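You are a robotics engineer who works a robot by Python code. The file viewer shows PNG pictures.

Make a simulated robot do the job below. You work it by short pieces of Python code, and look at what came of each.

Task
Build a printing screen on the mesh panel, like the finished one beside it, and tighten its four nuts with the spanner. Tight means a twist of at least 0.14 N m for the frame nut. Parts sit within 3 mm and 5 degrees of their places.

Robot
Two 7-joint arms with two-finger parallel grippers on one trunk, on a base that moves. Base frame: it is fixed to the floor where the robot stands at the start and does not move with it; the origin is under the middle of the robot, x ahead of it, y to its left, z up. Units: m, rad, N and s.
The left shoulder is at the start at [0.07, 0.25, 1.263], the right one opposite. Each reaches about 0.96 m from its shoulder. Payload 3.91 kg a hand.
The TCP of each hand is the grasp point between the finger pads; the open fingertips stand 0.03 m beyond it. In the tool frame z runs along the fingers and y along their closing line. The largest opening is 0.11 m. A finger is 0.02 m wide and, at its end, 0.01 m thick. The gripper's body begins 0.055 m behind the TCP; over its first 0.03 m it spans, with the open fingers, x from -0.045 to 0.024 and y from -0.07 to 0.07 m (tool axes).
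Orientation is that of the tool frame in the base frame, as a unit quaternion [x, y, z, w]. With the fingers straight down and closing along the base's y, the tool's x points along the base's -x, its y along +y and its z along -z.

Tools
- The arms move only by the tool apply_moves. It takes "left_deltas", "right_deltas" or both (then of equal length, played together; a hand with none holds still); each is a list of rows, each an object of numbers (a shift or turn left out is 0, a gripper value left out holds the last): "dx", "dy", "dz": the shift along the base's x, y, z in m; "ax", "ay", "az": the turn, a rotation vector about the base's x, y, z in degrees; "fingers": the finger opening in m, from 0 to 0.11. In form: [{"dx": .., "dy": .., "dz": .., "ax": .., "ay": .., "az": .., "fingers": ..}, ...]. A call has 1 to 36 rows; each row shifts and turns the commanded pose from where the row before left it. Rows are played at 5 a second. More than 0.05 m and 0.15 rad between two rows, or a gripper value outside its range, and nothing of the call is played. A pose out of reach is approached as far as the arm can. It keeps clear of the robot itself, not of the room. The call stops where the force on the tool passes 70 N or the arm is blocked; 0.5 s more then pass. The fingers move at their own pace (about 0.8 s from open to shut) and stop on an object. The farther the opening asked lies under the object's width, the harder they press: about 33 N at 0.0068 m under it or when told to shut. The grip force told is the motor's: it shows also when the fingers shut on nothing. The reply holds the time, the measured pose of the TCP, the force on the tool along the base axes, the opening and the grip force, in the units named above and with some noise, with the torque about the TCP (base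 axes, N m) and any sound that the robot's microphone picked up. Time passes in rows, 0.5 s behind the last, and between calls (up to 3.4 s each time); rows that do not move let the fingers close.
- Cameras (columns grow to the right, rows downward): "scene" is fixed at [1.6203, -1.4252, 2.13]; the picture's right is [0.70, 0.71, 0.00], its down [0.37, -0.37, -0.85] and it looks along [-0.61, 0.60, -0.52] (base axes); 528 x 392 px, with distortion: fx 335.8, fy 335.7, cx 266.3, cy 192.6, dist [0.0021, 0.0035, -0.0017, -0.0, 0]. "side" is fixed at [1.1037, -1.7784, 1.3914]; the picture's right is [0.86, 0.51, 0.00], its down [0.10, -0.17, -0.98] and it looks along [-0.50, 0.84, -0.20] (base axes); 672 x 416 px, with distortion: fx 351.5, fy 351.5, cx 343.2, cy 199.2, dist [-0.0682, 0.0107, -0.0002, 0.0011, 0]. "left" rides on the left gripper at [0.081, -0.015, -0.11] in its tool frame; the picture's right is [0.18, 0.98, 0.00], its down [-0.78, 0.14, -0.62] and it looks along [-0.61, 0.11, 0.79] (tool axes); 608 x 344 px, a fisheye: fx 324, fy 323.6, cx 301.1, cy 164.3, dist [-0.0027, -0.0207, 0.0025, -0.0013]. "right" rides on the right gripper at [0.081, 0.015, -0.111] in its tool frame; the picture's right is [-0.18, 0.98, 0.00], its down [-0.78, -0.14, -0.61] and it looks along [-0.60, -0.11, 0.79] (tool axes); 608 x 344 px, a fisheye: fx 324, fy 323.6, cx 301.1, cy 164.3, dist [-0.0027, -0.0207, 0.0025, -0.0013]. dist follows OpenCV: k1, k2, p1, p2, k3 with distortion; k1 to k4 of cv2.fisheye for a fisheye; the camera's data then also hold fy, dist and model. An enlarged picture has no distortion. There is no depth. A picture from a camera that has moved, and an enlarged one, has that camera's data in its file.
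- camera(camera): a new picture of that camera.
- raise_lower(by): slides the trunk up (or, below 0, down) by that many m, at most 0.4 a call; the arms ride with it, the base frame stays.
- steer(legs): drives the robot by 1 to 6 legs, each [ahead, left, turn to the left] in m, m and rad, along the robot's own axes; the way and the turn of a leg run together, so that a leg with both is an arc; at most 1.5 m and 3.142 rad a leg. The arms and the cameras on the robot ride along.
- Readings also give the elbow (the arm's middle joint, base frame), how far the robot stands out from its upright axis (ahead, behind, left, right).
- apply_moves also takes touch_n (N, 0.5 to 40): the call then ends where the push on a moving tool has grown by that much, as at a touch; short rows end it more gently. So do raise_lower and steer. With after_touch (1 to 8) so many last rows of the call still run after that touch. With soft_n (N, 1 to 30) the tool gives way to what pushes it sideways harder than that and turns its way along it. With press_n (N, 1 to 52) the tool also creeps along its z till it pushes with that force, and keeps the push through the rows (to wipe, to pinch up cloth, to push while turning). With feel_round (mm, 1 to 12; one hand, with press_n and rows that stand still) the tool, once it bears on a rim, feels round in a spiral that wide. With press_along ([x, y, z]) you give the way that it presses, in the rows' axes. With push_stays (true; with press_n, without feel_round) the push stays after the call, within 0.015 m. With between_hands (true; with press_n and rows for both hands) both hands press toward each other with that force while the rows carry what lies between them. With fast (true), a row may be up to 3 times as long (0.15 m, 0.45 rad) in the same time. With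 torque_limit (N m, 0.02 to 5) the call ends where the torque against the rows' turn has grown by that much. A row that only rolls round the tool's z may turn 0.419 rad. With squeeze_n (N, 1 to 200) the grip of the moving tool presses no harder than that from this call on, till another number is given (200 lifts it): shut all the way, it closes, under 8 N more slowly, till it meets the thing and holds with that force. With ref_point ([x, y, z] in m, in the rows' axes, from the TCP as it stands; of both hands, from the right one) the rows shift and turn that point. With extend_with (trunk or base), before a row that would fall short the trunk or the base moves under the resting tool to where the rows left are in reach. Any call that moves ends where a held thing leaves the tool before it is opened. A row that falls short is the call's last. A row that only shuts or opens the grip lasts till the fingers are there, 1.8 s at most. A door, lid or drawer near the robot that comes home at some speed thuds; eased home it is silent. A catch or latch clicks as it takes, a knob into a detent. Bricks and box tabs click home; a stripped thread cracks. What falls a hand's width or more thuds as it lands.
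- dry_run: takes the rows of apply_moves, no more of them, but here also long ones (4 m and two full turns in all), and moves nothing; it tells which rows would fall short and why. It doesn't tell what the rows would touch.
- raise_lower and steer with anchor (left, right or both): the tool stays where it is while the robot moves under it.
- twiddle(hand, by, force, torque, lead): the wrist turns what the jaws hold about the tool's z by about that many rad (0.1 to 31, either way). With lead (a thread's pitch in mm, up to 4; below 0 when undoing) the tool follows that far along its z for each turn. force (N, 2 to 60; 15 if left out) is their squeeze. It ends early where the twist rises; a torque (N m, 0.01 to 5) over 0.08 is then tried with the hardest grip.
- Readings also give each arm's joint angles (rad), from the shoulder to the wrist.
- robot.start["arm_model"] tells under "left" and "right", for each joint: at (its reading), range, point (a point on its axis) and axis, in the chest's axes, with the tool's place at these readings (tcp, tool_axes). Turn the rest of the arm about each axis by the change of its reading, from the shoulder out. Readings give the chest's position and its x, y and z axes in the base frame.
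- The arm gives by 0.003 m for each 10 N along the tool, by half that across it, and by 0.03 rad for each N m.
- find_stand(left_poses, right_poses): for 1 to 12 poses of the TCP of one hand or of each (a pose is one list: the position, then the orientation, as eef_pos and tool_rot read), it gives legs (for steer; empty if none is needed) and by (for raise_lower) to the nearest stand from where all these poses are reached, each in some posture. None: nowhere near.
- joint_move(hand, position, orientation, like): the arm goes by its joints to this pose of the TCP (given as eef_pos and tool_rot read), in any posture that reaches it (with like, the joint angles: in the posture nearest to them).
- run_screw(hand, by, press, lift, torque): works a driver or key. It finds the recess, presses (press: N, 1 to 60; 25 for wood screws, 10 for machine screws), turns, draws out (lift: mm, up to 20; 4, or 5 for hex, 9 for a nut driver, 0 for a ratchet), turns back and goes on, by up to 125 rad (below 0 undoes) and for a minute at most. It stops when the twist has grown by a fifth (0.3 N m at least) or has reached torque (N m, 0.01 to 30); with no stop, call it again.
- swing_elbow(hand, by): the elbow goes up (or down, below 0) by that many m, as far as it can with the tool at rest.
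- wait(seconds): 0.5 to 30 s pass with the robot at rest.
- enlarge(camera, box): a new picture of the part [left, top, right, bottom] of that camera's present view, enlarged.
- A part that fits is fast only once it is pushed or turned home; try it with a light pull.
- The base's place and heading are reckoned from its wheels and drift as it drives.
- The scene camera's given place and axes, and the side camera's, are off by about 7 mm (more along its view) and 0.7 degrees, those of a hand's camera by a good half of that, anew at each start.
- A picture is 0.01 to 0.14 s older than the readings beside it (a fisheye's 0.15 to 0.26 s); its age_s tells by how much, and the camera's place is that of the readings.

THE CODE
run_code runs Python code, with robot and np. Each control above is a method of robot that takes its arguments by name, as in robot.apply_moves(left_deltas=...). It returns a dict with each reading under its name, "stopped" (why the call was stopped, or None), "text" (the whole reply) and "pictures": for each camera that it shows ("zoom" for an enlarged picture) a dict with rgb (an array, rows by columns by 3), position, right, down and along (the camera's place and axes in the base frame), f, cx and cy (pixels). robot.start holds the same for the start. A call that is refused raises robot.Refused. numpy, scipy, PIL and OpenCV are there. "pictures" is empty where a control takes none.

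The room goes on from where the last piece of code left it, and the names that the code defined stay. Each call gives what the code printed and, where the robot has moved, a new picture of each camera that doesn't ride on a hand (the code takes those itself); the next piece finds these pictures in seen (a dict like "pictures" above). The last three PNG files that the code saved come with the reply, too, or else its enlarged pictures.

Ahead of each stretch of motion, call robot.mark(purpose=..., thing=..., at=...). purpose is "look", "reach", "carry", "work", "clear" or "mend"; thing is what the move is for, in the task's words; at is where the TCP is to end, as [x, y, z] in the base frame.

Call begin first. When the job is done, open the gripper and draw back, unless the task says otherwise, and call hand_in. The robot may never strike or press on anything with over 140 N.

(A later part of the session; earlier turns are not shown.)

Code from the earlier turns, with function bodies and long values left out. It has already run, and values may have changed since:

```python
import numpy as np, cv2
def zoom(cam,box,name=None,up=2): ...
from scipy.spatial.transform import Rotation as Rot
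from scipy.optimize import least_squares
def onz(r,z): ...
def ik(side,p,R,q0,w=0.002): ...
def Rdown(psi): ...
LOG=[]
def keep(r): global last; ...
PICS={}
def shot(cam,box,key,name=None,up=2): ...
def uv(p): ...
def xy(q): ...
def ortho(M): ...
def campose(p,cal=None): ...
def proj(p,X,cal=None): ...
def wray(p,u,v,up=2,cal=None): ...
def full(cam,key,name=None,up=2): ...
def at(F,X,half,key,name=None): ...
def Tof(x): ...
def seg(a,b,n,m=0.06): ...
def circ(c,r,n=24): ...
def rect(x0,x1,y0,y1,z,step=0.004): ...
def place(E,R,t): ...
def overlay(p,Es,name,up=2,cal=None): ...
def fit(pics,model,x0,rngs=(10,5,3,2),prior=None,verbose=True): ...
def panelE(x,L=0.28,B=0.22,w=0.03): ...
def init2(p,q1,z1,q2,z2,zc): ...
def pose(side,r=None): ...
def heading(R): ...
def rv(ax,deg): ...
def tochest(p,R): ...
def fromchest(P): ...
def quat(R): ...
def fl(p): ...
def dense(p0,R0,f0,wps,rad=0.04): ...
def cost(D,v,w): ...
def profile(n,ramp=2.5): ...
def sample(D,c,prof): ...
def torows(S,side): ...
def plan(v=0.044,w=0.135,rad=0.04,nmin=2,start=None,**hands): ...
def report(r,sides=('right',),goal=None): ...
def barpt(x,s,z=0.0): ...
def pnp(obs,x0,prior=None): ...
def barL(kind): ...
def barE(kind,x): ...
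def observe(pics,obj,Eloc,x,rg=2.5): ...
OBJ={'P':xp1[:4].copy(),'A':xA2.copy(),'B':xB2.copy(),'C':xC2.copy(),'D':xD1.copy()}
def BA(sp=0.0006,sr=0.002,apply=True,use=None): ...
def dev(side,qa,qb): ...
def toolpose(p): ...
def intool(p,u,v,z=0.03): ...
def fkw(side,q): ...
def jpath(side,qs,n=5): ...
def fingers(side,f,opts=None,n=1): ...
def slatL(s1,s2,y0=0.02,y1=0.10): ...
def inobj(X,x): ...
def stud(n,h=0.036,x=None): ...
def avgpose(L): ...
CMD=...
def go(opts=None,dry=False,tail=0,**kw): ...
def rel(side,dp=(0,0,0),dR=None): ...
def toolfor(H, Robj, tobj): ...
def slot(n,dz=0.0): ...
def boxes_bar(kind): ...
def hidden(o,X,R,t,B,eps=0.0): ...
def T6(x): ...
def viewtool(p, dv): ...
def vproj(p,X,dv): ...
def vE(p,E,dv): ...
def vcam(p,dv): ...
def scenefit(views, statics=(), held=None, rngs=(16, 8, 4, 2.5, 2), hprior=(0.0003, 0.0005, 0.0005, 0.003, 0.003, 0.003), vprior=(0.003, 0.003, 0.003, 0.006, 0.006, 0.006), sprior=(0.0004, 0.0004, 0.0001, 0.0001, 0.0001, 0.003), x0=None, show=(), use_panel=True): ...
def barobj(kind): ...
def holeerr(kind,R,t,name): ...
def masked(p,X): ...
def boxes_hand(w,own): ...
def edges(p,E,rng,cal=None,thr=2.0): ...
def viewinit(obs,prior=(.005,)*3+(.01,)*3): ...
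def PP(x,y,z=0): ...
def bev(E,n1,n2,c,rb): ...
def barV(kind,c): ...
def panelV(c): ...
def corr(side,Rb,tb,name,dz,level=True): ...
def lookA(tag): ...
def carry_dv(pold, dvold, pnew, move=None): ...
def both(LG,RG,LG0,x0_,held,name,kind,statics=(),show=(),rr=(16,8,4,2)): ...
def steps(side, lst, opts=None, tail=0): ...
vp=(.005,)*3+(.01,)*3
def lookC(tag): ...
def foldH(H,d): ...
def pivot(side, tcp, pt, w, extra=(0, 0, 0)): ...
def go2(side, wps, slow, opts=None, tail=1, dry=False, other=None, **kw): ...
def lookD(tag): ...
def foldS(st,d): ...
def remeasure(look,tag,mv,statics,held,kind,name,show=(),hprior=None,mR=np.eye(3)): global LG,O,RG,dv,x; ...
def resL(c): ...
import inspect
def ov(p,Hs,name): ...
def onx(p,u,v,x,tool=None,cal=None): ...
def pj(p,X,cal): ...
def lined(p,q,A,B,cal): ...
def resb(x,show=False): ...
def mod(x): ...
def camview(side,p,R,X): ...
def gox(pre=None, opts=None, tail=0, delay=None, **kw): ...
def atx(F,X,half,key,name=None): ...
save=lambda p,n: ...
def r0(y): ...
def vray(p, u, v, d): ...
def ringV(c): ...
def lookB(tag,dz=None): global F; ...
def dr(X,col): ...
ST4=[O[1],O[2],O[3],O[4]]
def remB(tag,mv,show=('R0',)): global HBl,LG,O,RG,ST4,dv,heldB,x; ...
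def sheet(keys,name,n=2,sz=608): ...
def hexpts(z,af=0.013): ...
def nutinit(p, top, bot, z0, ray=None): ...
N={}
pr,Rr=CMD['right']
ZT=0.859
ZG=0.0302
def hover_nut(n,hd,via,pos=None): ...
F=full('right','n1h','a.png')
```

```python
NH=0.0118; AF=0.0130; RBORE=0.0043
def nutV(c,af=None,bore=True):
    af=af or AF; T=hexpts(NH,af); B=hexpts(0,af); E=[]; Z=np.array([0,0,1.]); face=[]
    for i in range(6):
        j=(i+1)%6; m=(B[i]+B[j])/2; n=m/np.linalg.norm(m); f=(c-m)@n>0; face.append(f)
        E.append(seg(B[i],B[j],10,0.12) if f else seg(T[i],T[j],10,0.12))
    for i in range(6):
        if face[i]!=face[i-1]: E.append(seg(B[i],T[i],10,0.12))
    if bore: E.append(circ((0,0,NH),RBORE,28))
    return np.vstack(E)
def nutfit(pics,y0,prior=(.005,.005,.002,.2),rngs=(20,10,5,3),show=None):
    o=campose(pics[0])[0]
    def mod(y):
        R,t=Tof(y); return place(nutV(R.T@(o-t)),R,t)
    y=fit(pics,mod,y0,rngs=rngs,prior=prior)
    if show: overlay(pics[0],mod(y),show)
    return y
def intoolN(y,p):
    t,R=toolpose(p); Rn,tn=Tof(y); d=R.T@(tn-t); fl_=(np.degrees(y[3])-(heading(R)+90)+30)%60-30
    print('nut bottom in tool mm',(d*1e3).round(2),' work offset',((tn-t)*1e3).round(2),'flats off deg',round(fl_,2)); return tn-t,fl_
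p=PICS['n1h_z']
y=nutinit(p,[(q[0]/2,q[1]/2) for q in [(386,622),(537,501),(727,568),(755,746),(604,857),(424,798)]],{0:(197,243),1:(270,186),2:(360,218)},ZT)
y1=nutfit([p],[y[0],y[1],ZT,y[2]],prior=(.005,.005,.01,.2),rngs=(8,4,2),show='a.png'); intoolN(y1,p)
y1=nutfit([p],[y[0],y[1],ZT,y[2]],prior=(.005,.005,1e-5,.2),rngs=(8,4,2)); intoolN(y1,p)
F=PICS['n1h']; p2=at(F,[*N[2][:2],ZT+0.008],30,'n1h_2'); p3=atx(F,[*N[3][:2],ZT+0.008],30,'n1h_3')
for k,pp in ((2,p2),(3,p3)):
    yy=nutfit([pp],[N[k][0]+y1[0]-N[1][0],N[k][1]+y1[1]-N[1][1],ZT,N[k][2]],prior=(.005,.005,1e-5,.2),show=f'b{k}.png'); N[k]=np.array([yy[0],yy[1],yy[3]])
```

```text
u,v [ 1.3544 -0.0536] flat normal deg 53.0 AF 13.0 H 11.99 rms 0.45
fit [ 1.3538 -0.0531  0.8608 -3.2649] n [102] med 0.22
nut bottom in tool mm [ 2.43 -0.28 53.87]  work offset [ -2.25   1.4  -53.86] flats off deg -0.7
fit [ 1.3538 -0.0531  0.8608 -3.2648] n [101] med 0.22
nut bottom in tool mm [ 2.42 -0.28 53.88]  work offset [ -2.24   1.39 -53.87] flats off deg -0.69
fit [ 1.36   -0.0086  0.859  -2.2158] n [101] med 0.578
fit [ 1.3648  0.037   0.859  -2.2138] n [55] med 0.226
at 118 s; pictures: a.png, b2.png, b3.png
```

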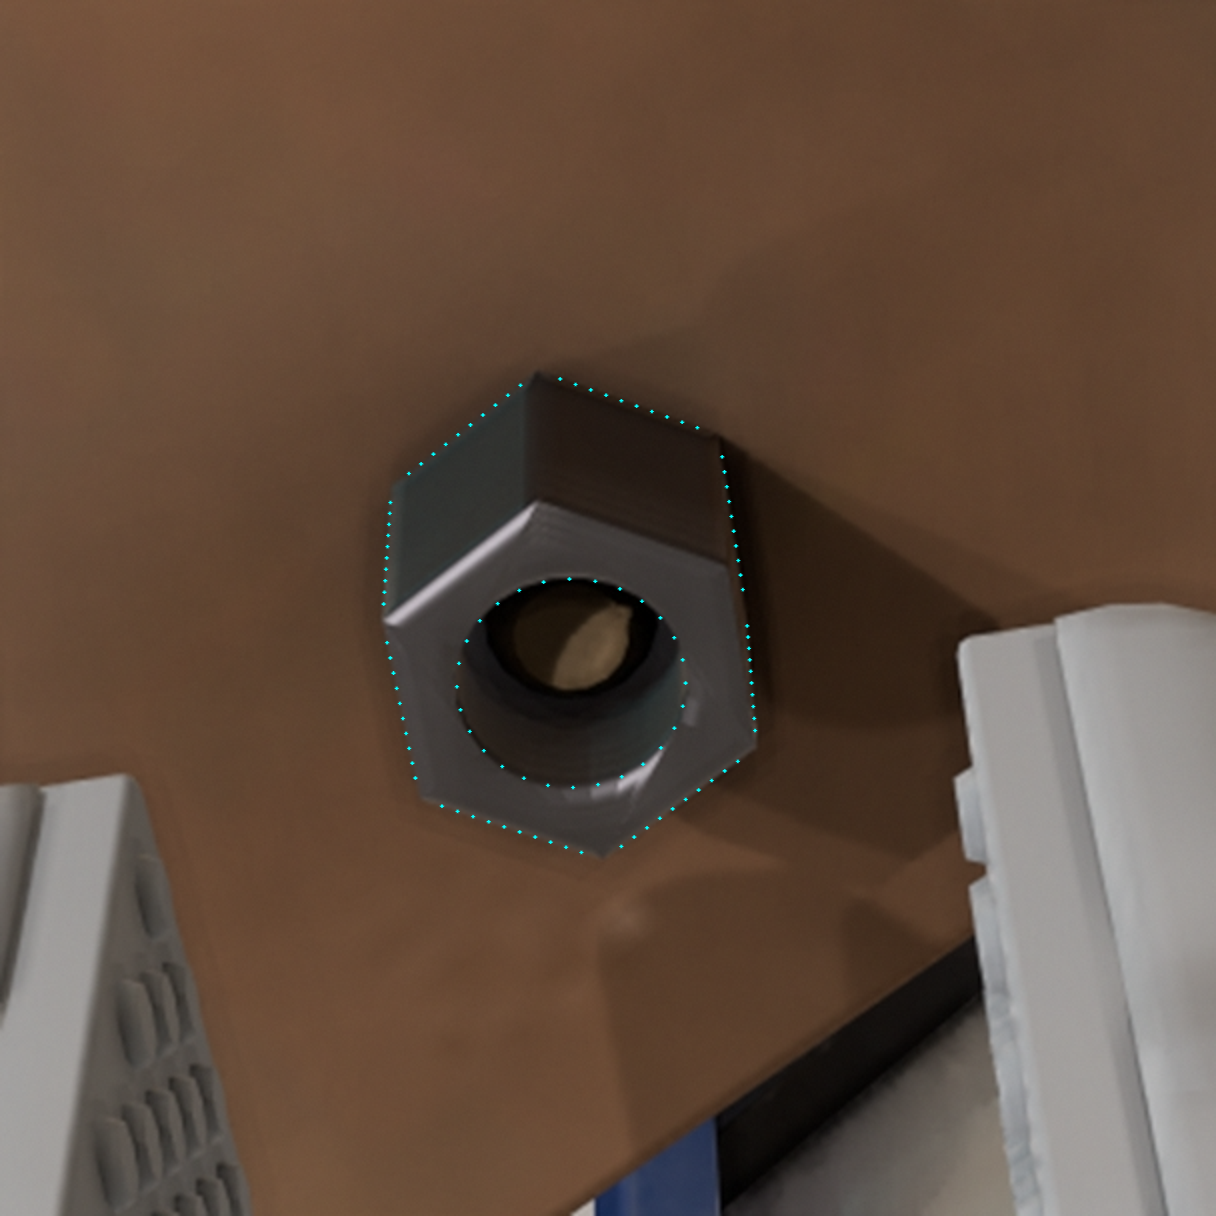

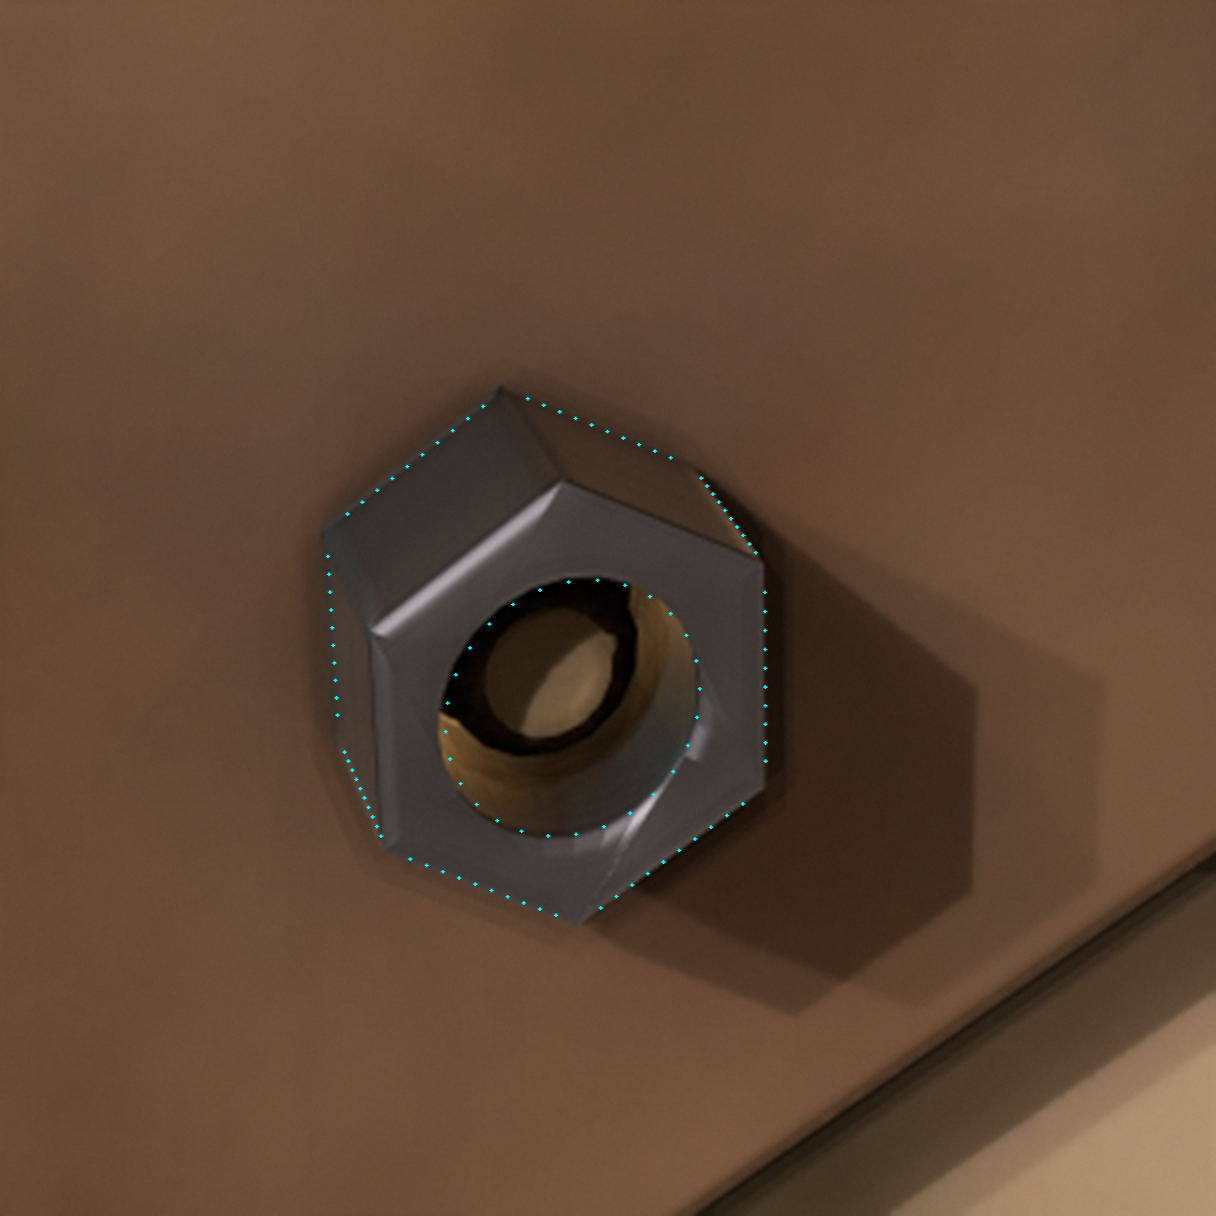

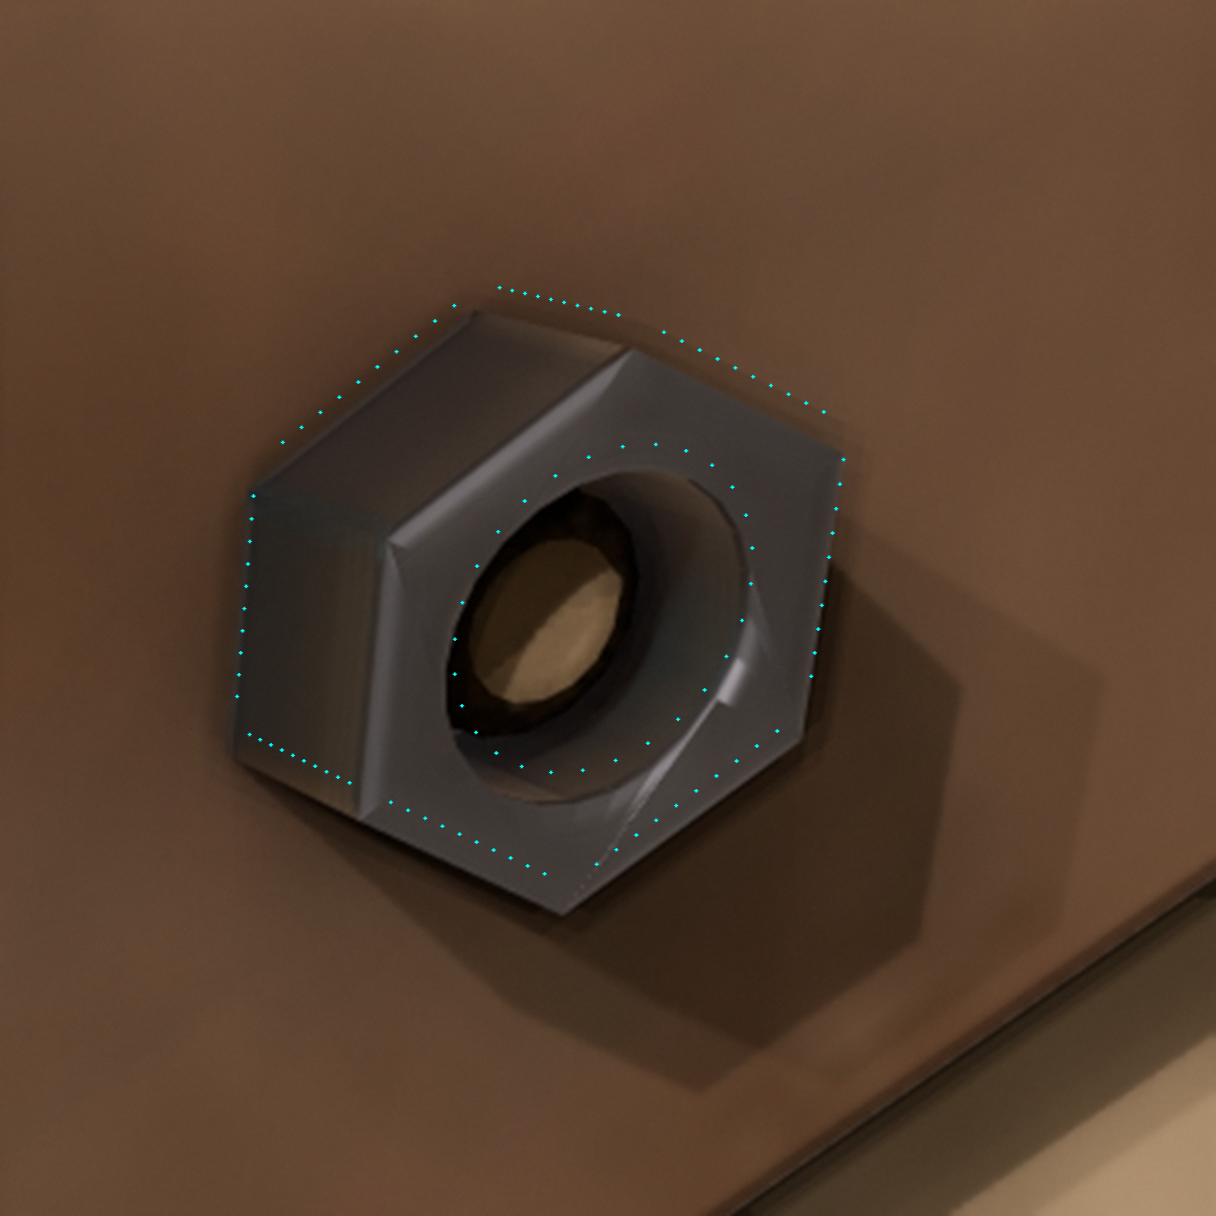

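```python
NH=0.012
def descend_nut(d,fl_,zg=ZG):
    mv=np.array([d[0],d[1],d[2]+zg]); fr=np.array([0.25,0.3,0.22,0.14,0.09]); fx=np.array([0.35,0.35,0.2,0.1,0])
    return steps('right',[(mv[0]*a,mv[1]*a,mv[2]*b,(0,0,fl_*a)) for a,b in zip(fx,fr)],opts=dict(touch_n=3),tail=2)
d,fl_=intoolN(y1,p); descend_nut(d,fl_)
F=full('right','n1g'); pg=at(F,[y1[0],y1[1],y1[2]+0.008],30,'n1g_z')
yg=nutfit([pg],y1,rngs=(25,12,6,3,2),show='a.png',prior=(.005,.005,.003,.2)); intoolN(yg,pg)
s2=zoom('side',[570,195,612,240],'b.png')
```

```text
nut bottom in tool mm [ 2.42 -0.28 53.88]  work offset [ -2.24   1.39 -53.87] flats off deg -0.69
right [ 1.3532 -0.0537  0.8913] hd 143.0 zax [-0.0027  0.0036 -1.    ] F [-1.3  0.4 -0.5] T [ 0.03 -0.02 -0.01] w 0.0272 g 0.1  err mm [-1.2504 -1.2199  1.7748] deg [0.2048 0.154  0.1873] 
   q [0.586, 1.611, -1.11, 1.702, -1.607, 1.042, -0.805] elb [ 1.3747 -0.3787  1.2678]
  t 119.2 chest z 1.2647 {'stopped': None, 'left_mean force': [0.13, 0.55, 0.26], 'right_mean force': [-0.15, -0.16, -0.2], "right joints allow a turn about the tool's z of": [3.665, -2.094]}
fit [ 1.3552 -0.0538  0.8604 -3.2628] n [105] med 0.197
nut bottom in tool mm [-0.11  0.88 30.59]  work offset [  0.57   0.74 -30.59] flats off deg -0.08
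at 119 s; pictures: scene, side, a.png, b.png
```

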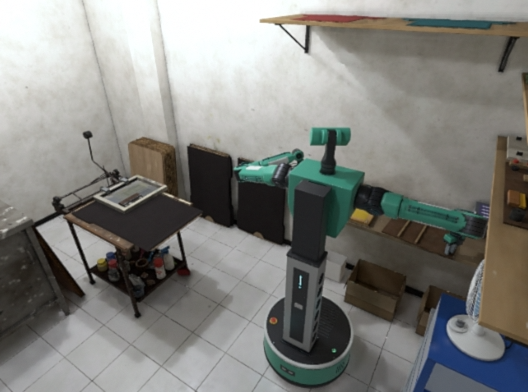

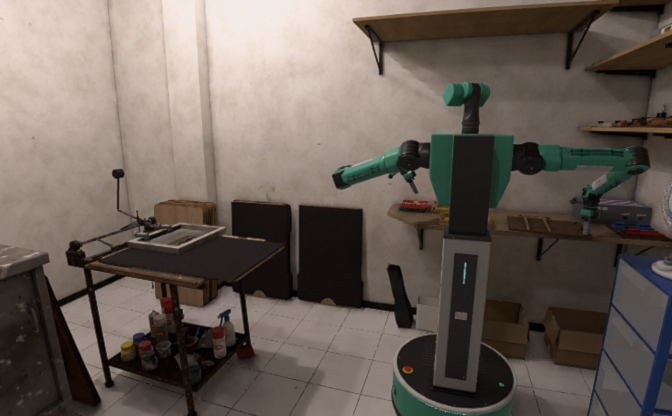

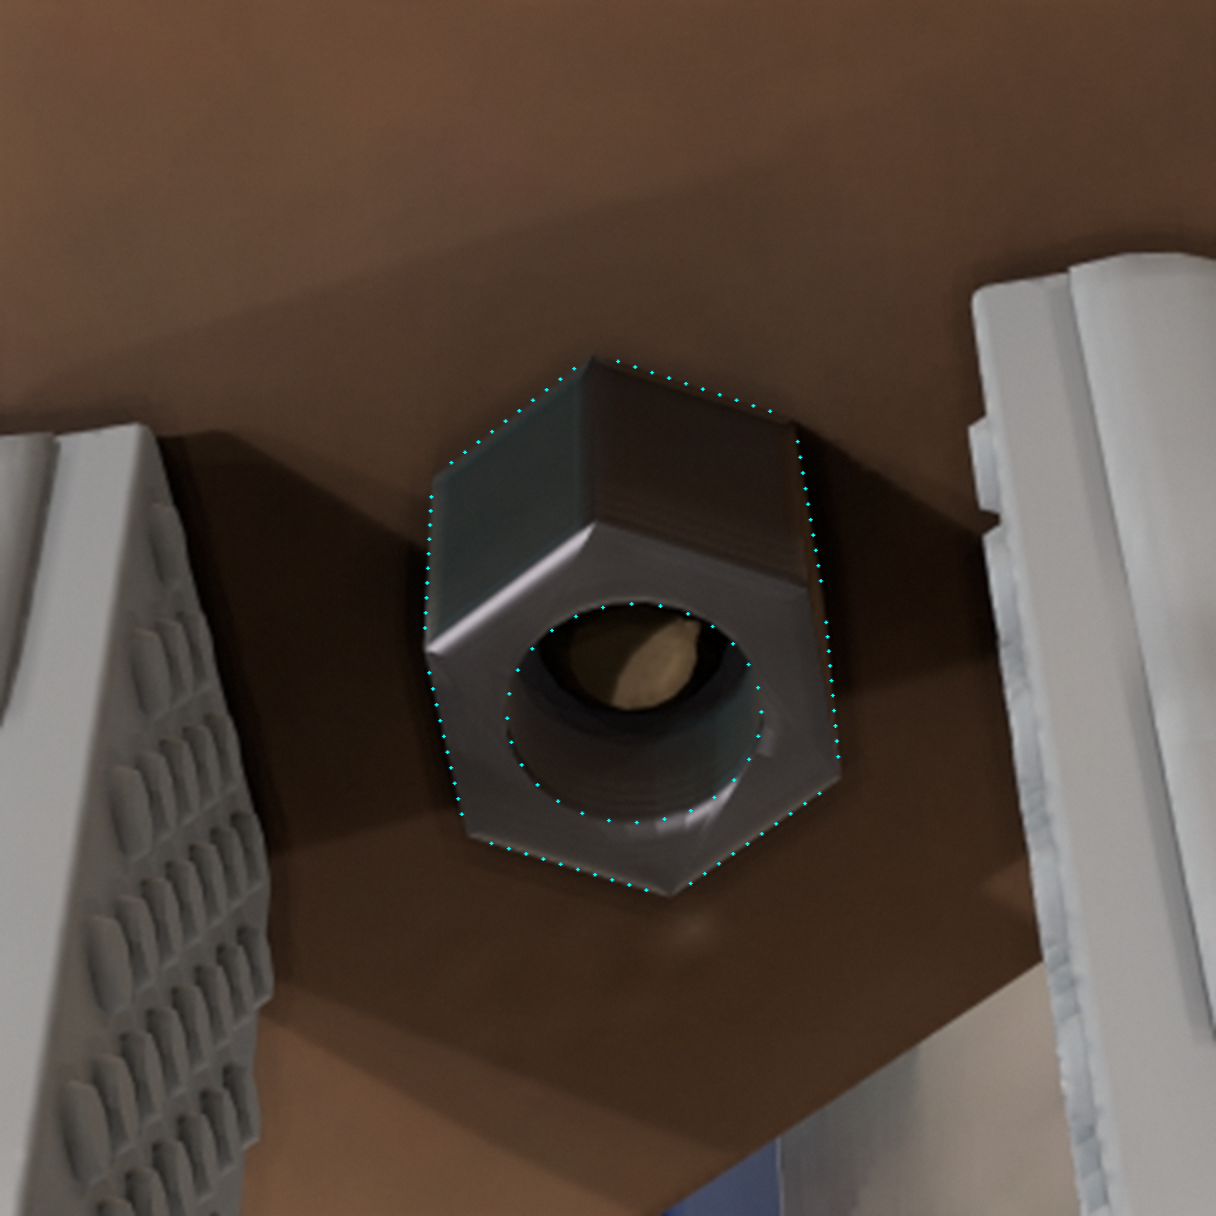

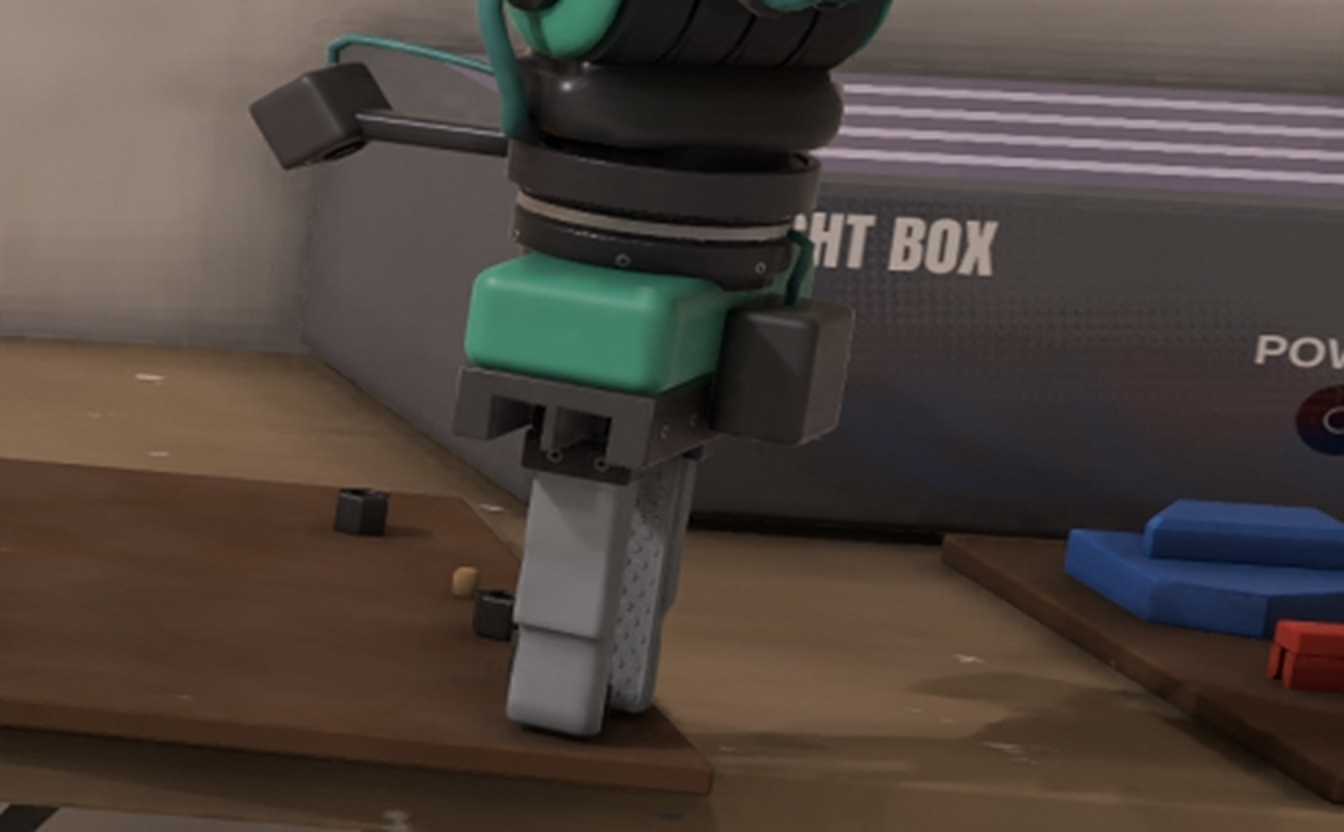

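```python
fingers('right',0.0,n=3)
pg=shot('right',[270,88,330,148],'n1g2'); yg2=nutfit([pg],[yg[0]-0.0005,yg[1]-0.0007,yg[2],yg[3]],rngs=(15,8,4,2),show='a.png',prior=(.005,.005,.003,.2)); intoolN(yg2,pg)
def lookL(tag,studs=('NL','FL','FR')):
    global F
    F=full('left',tag+'_l'); return [at(F,stud(n,.028),30,tag+'_l'+n) for n in studs]+[shot('left',[170,20,410,200],tag+'_lall'),shot('left',[350,70,550,210],tag+'_lm')]
LG=lookL('N0'); stB=(*barobj('lUU'),*slot('B')); ST5=[ST4[0],ST4[1],ST4[2],stB,ST4[3]]
dv0=viewinit([(PICS['B8_lFL'],stud('FL',.037),(652,748)),(PICS['B8_lNL'],stud('NL',.037),(634,776))])
xl,dv,O=scenefit({'left':LG},ST5[:4],x0=np.r_[dv0,np.zeros(24)],rngs=(14,8,4,2.5,2),vprior=vp,sprior=(4e-4,4e-4,1e-4,1e-4,1e-4,3e-3),show=[LG[3]])
```

```text
right [ 1.3532 -0.0536  0.8911] hd 143.0 zax [-0.0036  0.0018 -1.    ] F [ 1.   1.  -0.5] T [-0.01  0.01 -0.01] w 0.0119 g 33.4  
   q [0.586, 1.611, -1.11, 1.702, -1.606, 1.044, -0.805] elb [ 1.3732 -0.3749  1.2688]
  t 120.2 chest z 1.2647 {'stopped': None, 'left_mean force': [-0.04, 0.08, 0.43], 'right_mean force': [0.22, 0.18, -0.1], "right joints allow a turn about the tool's z of": [3.665, -2.094]}
fit [ 1.3545 -0.0543  0.8616 -3.2645] n [73] med 0.318
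nut bottom in tool mm [ 0.25 -0.03 29.11]  work offset [ -0.29   0.18 -29.11] flats off deg -0.18
init [ 3.32 -0.99 -1.34  2.67 -1.21 -6.28] 0.07
left view mm/mrad [ 2.09  1.63 -1.47  0.41 -1.41 -9.52] n 1159 med px 0.22 <1px 0.98
  obj d [ 0.32  0.12  0.   -0.    0.   -0.  ] sd [0.12 0.08 0.1  0.1  0.1  0.82]
  obj d [ 0.04  0.02 -0.01  0.    0.    2.44] sd [0.04 0.12 0.09 0.1  0.1  0.61]
  obj d [ 0.42  0.21 -0.04 -0.01 -0.   -0.47] sd [0.13 0.23 0.09 0.1  0.1  2.29]
  obj d [-0.34  0.34 -0.04  0.   -0.01 -1.15] sd [0.15 0.1  0.08 0.1  0.1  0.59]
at 120 s; pictures: scene, side, a.png, z1.png
```

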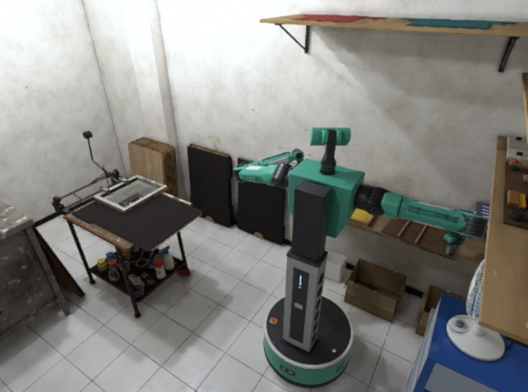

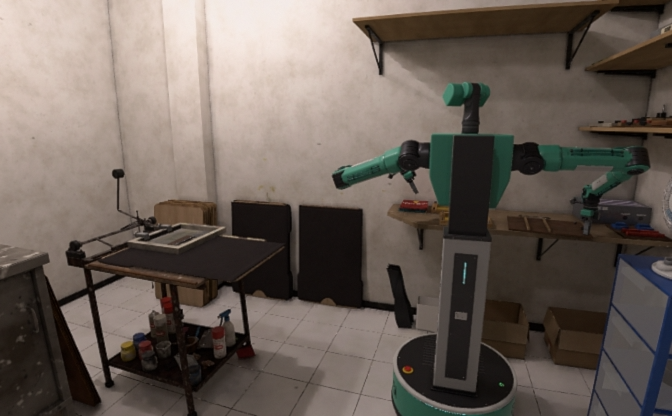

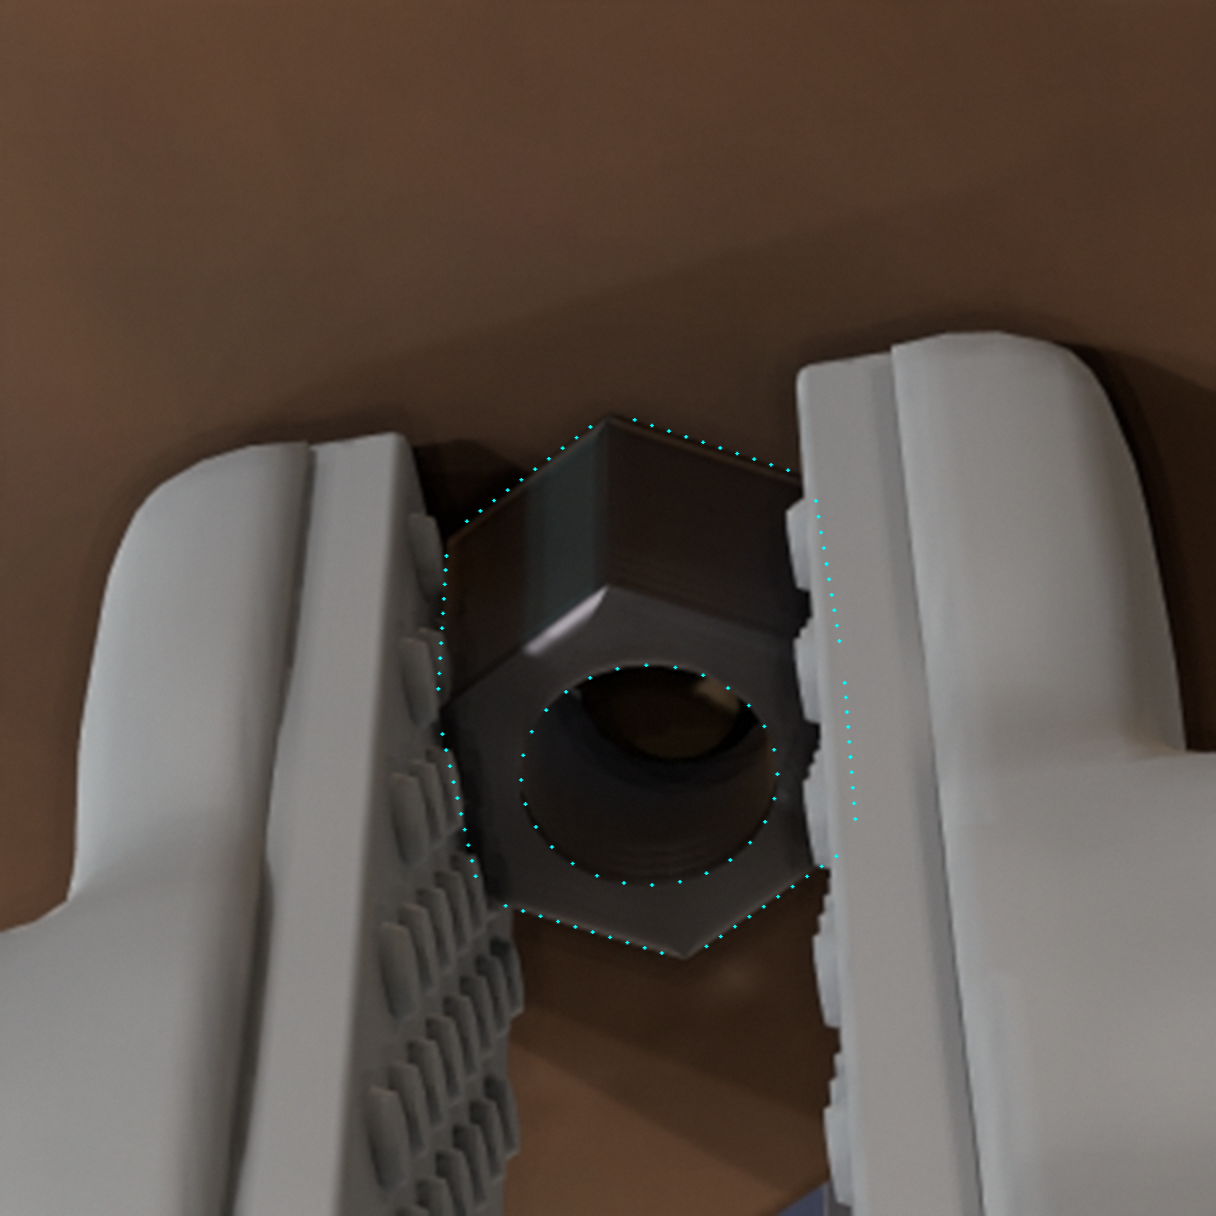

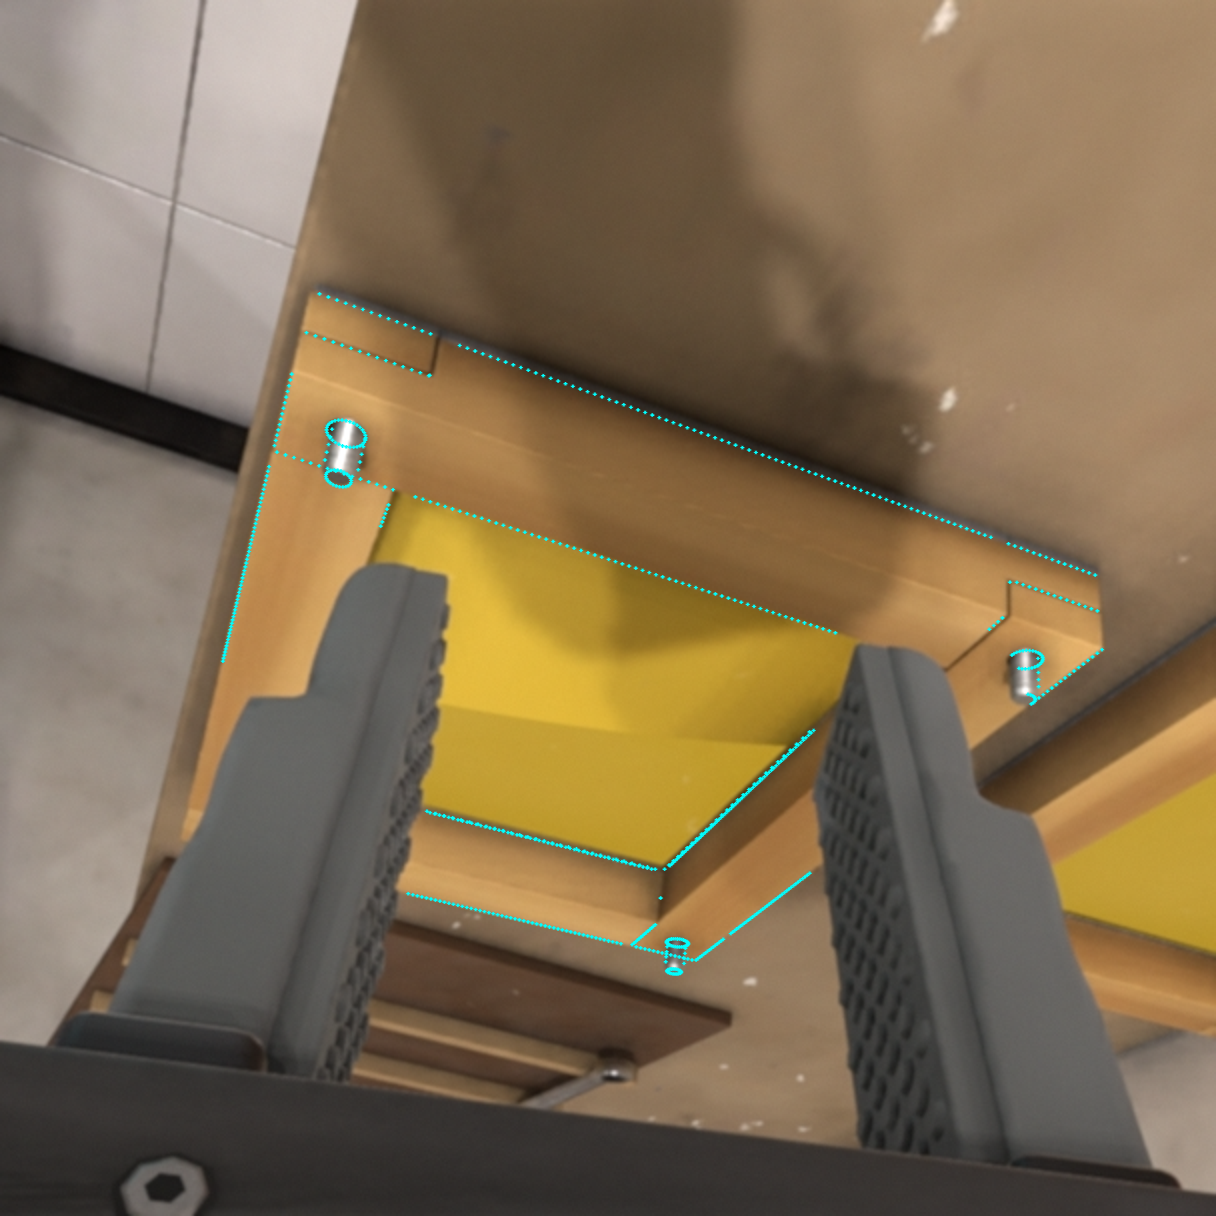

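```python
def boxes_hand(w,own):
    B=[]
    for s in (-1,1):
        for (z0,z1,th) in ((-.06,.008,.0165),(.008,.0272,.0115)):
            ys=sorted((s*(w/2-.0003),s*(w/2+th))); B.append(((-.0107,ys[0],z0),(.0107,ys[1],z1)))
    if not own: B+=[((.06,-.04,-.14),(.105,.04,-.088)),((-.047,-.06,-.3),(.026,.06,-.052))]
    return B
def rebase(p,d):
    # move the model (panel and bars) to where this view's readings put it; heights stay
    global ST5
    t,_=toolpose(p); Q=Rot.from_rotvec(d[3:]).as_matrix(); c=np.array(OBJ['P'][:3]); c2=(c-t-d[:3])@Q+t; c2[2]=c[2]; Y=rv([0,0,1],-np.degrees(d[5]))
    OBJ['P']=np.r_[c2,OBJ['P'][3]-d[5]]; ST5=[(V,B,Y@R,Y@(tt-c)+c2) for V,B,R,tt in ST5]; print('panel',OBJ['P'])
    return lambda X:Y@(X-c)+c2,Y
ST5=[O[1],O[2],O[3],O[4],ST5[4]]
tl,Rl_=viewtool(LG[0],dv['left']); T,Y=rebase(LG[0],dv['left']); t2,R2=toolpose(LG[0]); dvL=np.r_[T(tl)-t2,Rot.from_matrix(Y@Rl_@R2.T).as_rotvec()]; print(dvL*1e3,[stud(n,.037).round(4) for n in ('NL','NR','FL','FR')])
def carry_nut(sn,hd,gap=0.012,zin=0.0302,extra=None):
    pr,Rr=CMD['right']; s=stud(sn,.037); c=s+[0,0,zin]
    robot.mark(purpose='carry',thing='nut, onto its stud',at=fl(c))
    slow=[(-0.002,0.0015,-0.006),(-0.0012,0.001,-0.004),(-0.0006,0.0005,-0.003)]
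    ph=c+[0.0015,-0.0012,gap]-np.sum(slow,0)
    pre=[{'dz':0.002},{'dz':0.005},{'dz':0.009}]; p1=pr+[0,0,0.016]; CMD['right']=(p1,Rr)
    dirn=(ph-p1); dirn[2]=0; dirn/=np.linalg.norm(dirn); h0=heading(Rr)%360
    wps=[(np.r_[(p1+dirn*0.05)[:2],0.955],Rdown(h0+(hd-h0)*0.08)),(np.r_[(ph-dirn*0.05)[:2],0.968],Rdown(hd-(hd-h0)*0.08)),(ph,Rdown(hd))]
    rows,goal=plan(start=CMD,right=wps); rw=pre+rows['right_deltas']; p=goal['right'][0]
    for s_ in slow:
        d=xy(np.array(s_)); rw.append(dict(dx=float(d[0]),dy=float(d[1]),dz=float(d[2]))); p=p+np.array(s_)
    rw+=[{},{}]; kw={'right_deltas':rw}
    if extra: kw['left_deltas']=extra+[{} for _ in range(len(rw)-len(extra))]
    print(len(rw),'rows'); r=keep(robot.apply_moves(**kw)); g={'right':(p,goal['right'][1])}
    CMD['right']=g['right'] if r['stopped'] is None and np.linalg.norm(pose('right')[0]-p)<0.006 else pose('right'); report(r,('right',),g); return r
carry_nut('FL',200)
F=full('right','n1c','a.png'); at(F,stud('FL',.042),34,'n1c_z','b.png'); F=full('left','n1c_l'); at(F,stud('FL',.042),30,'n1c_lz','c.png')
```

```text
panel [0.753  0.0715 0.8526 0.005 ]
[-0.2742 -0.0818 -1.4694  0.4202 -1.4087 -0.    ] [array([ 0.6285, -0.0241,  0.8896]), array([ 0.8785, -0.0229,  0.8896]), array([0.6275, 0.1659, 0.8896]), array([0.8775, 0.1671, 0.8896])]
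28 rows
right [0.6294 0.1628 0.9345] hd -160.27 zax [-0.0022  0.0059 -1.    ] F [-0.1 -0.3  0.3] T [-0.04  0.02 -0.02] w 0.0119 g 32.9  err mm [ 0.3514 -1.878   2.7196] deg [ 0.3395  0.1272 -0.2714] 
   q [1.169, 0.017, -1.314, 1.189, -2.04, 1.628, -0.803] elb [ 0.9569 -0.0179  1.1133]
  t 126.5 chest z 1.2646 {'stopped': None, 'left_mean force': [0.05, -0.15, -0.06], 'right_mean force': [-0.07, 0.21, -0.24], "right joints allow a turn about the tool's z of": [4.189, -2.269]}
at 127 s; pictures: scene, side, a.png, b.png, c.png
```

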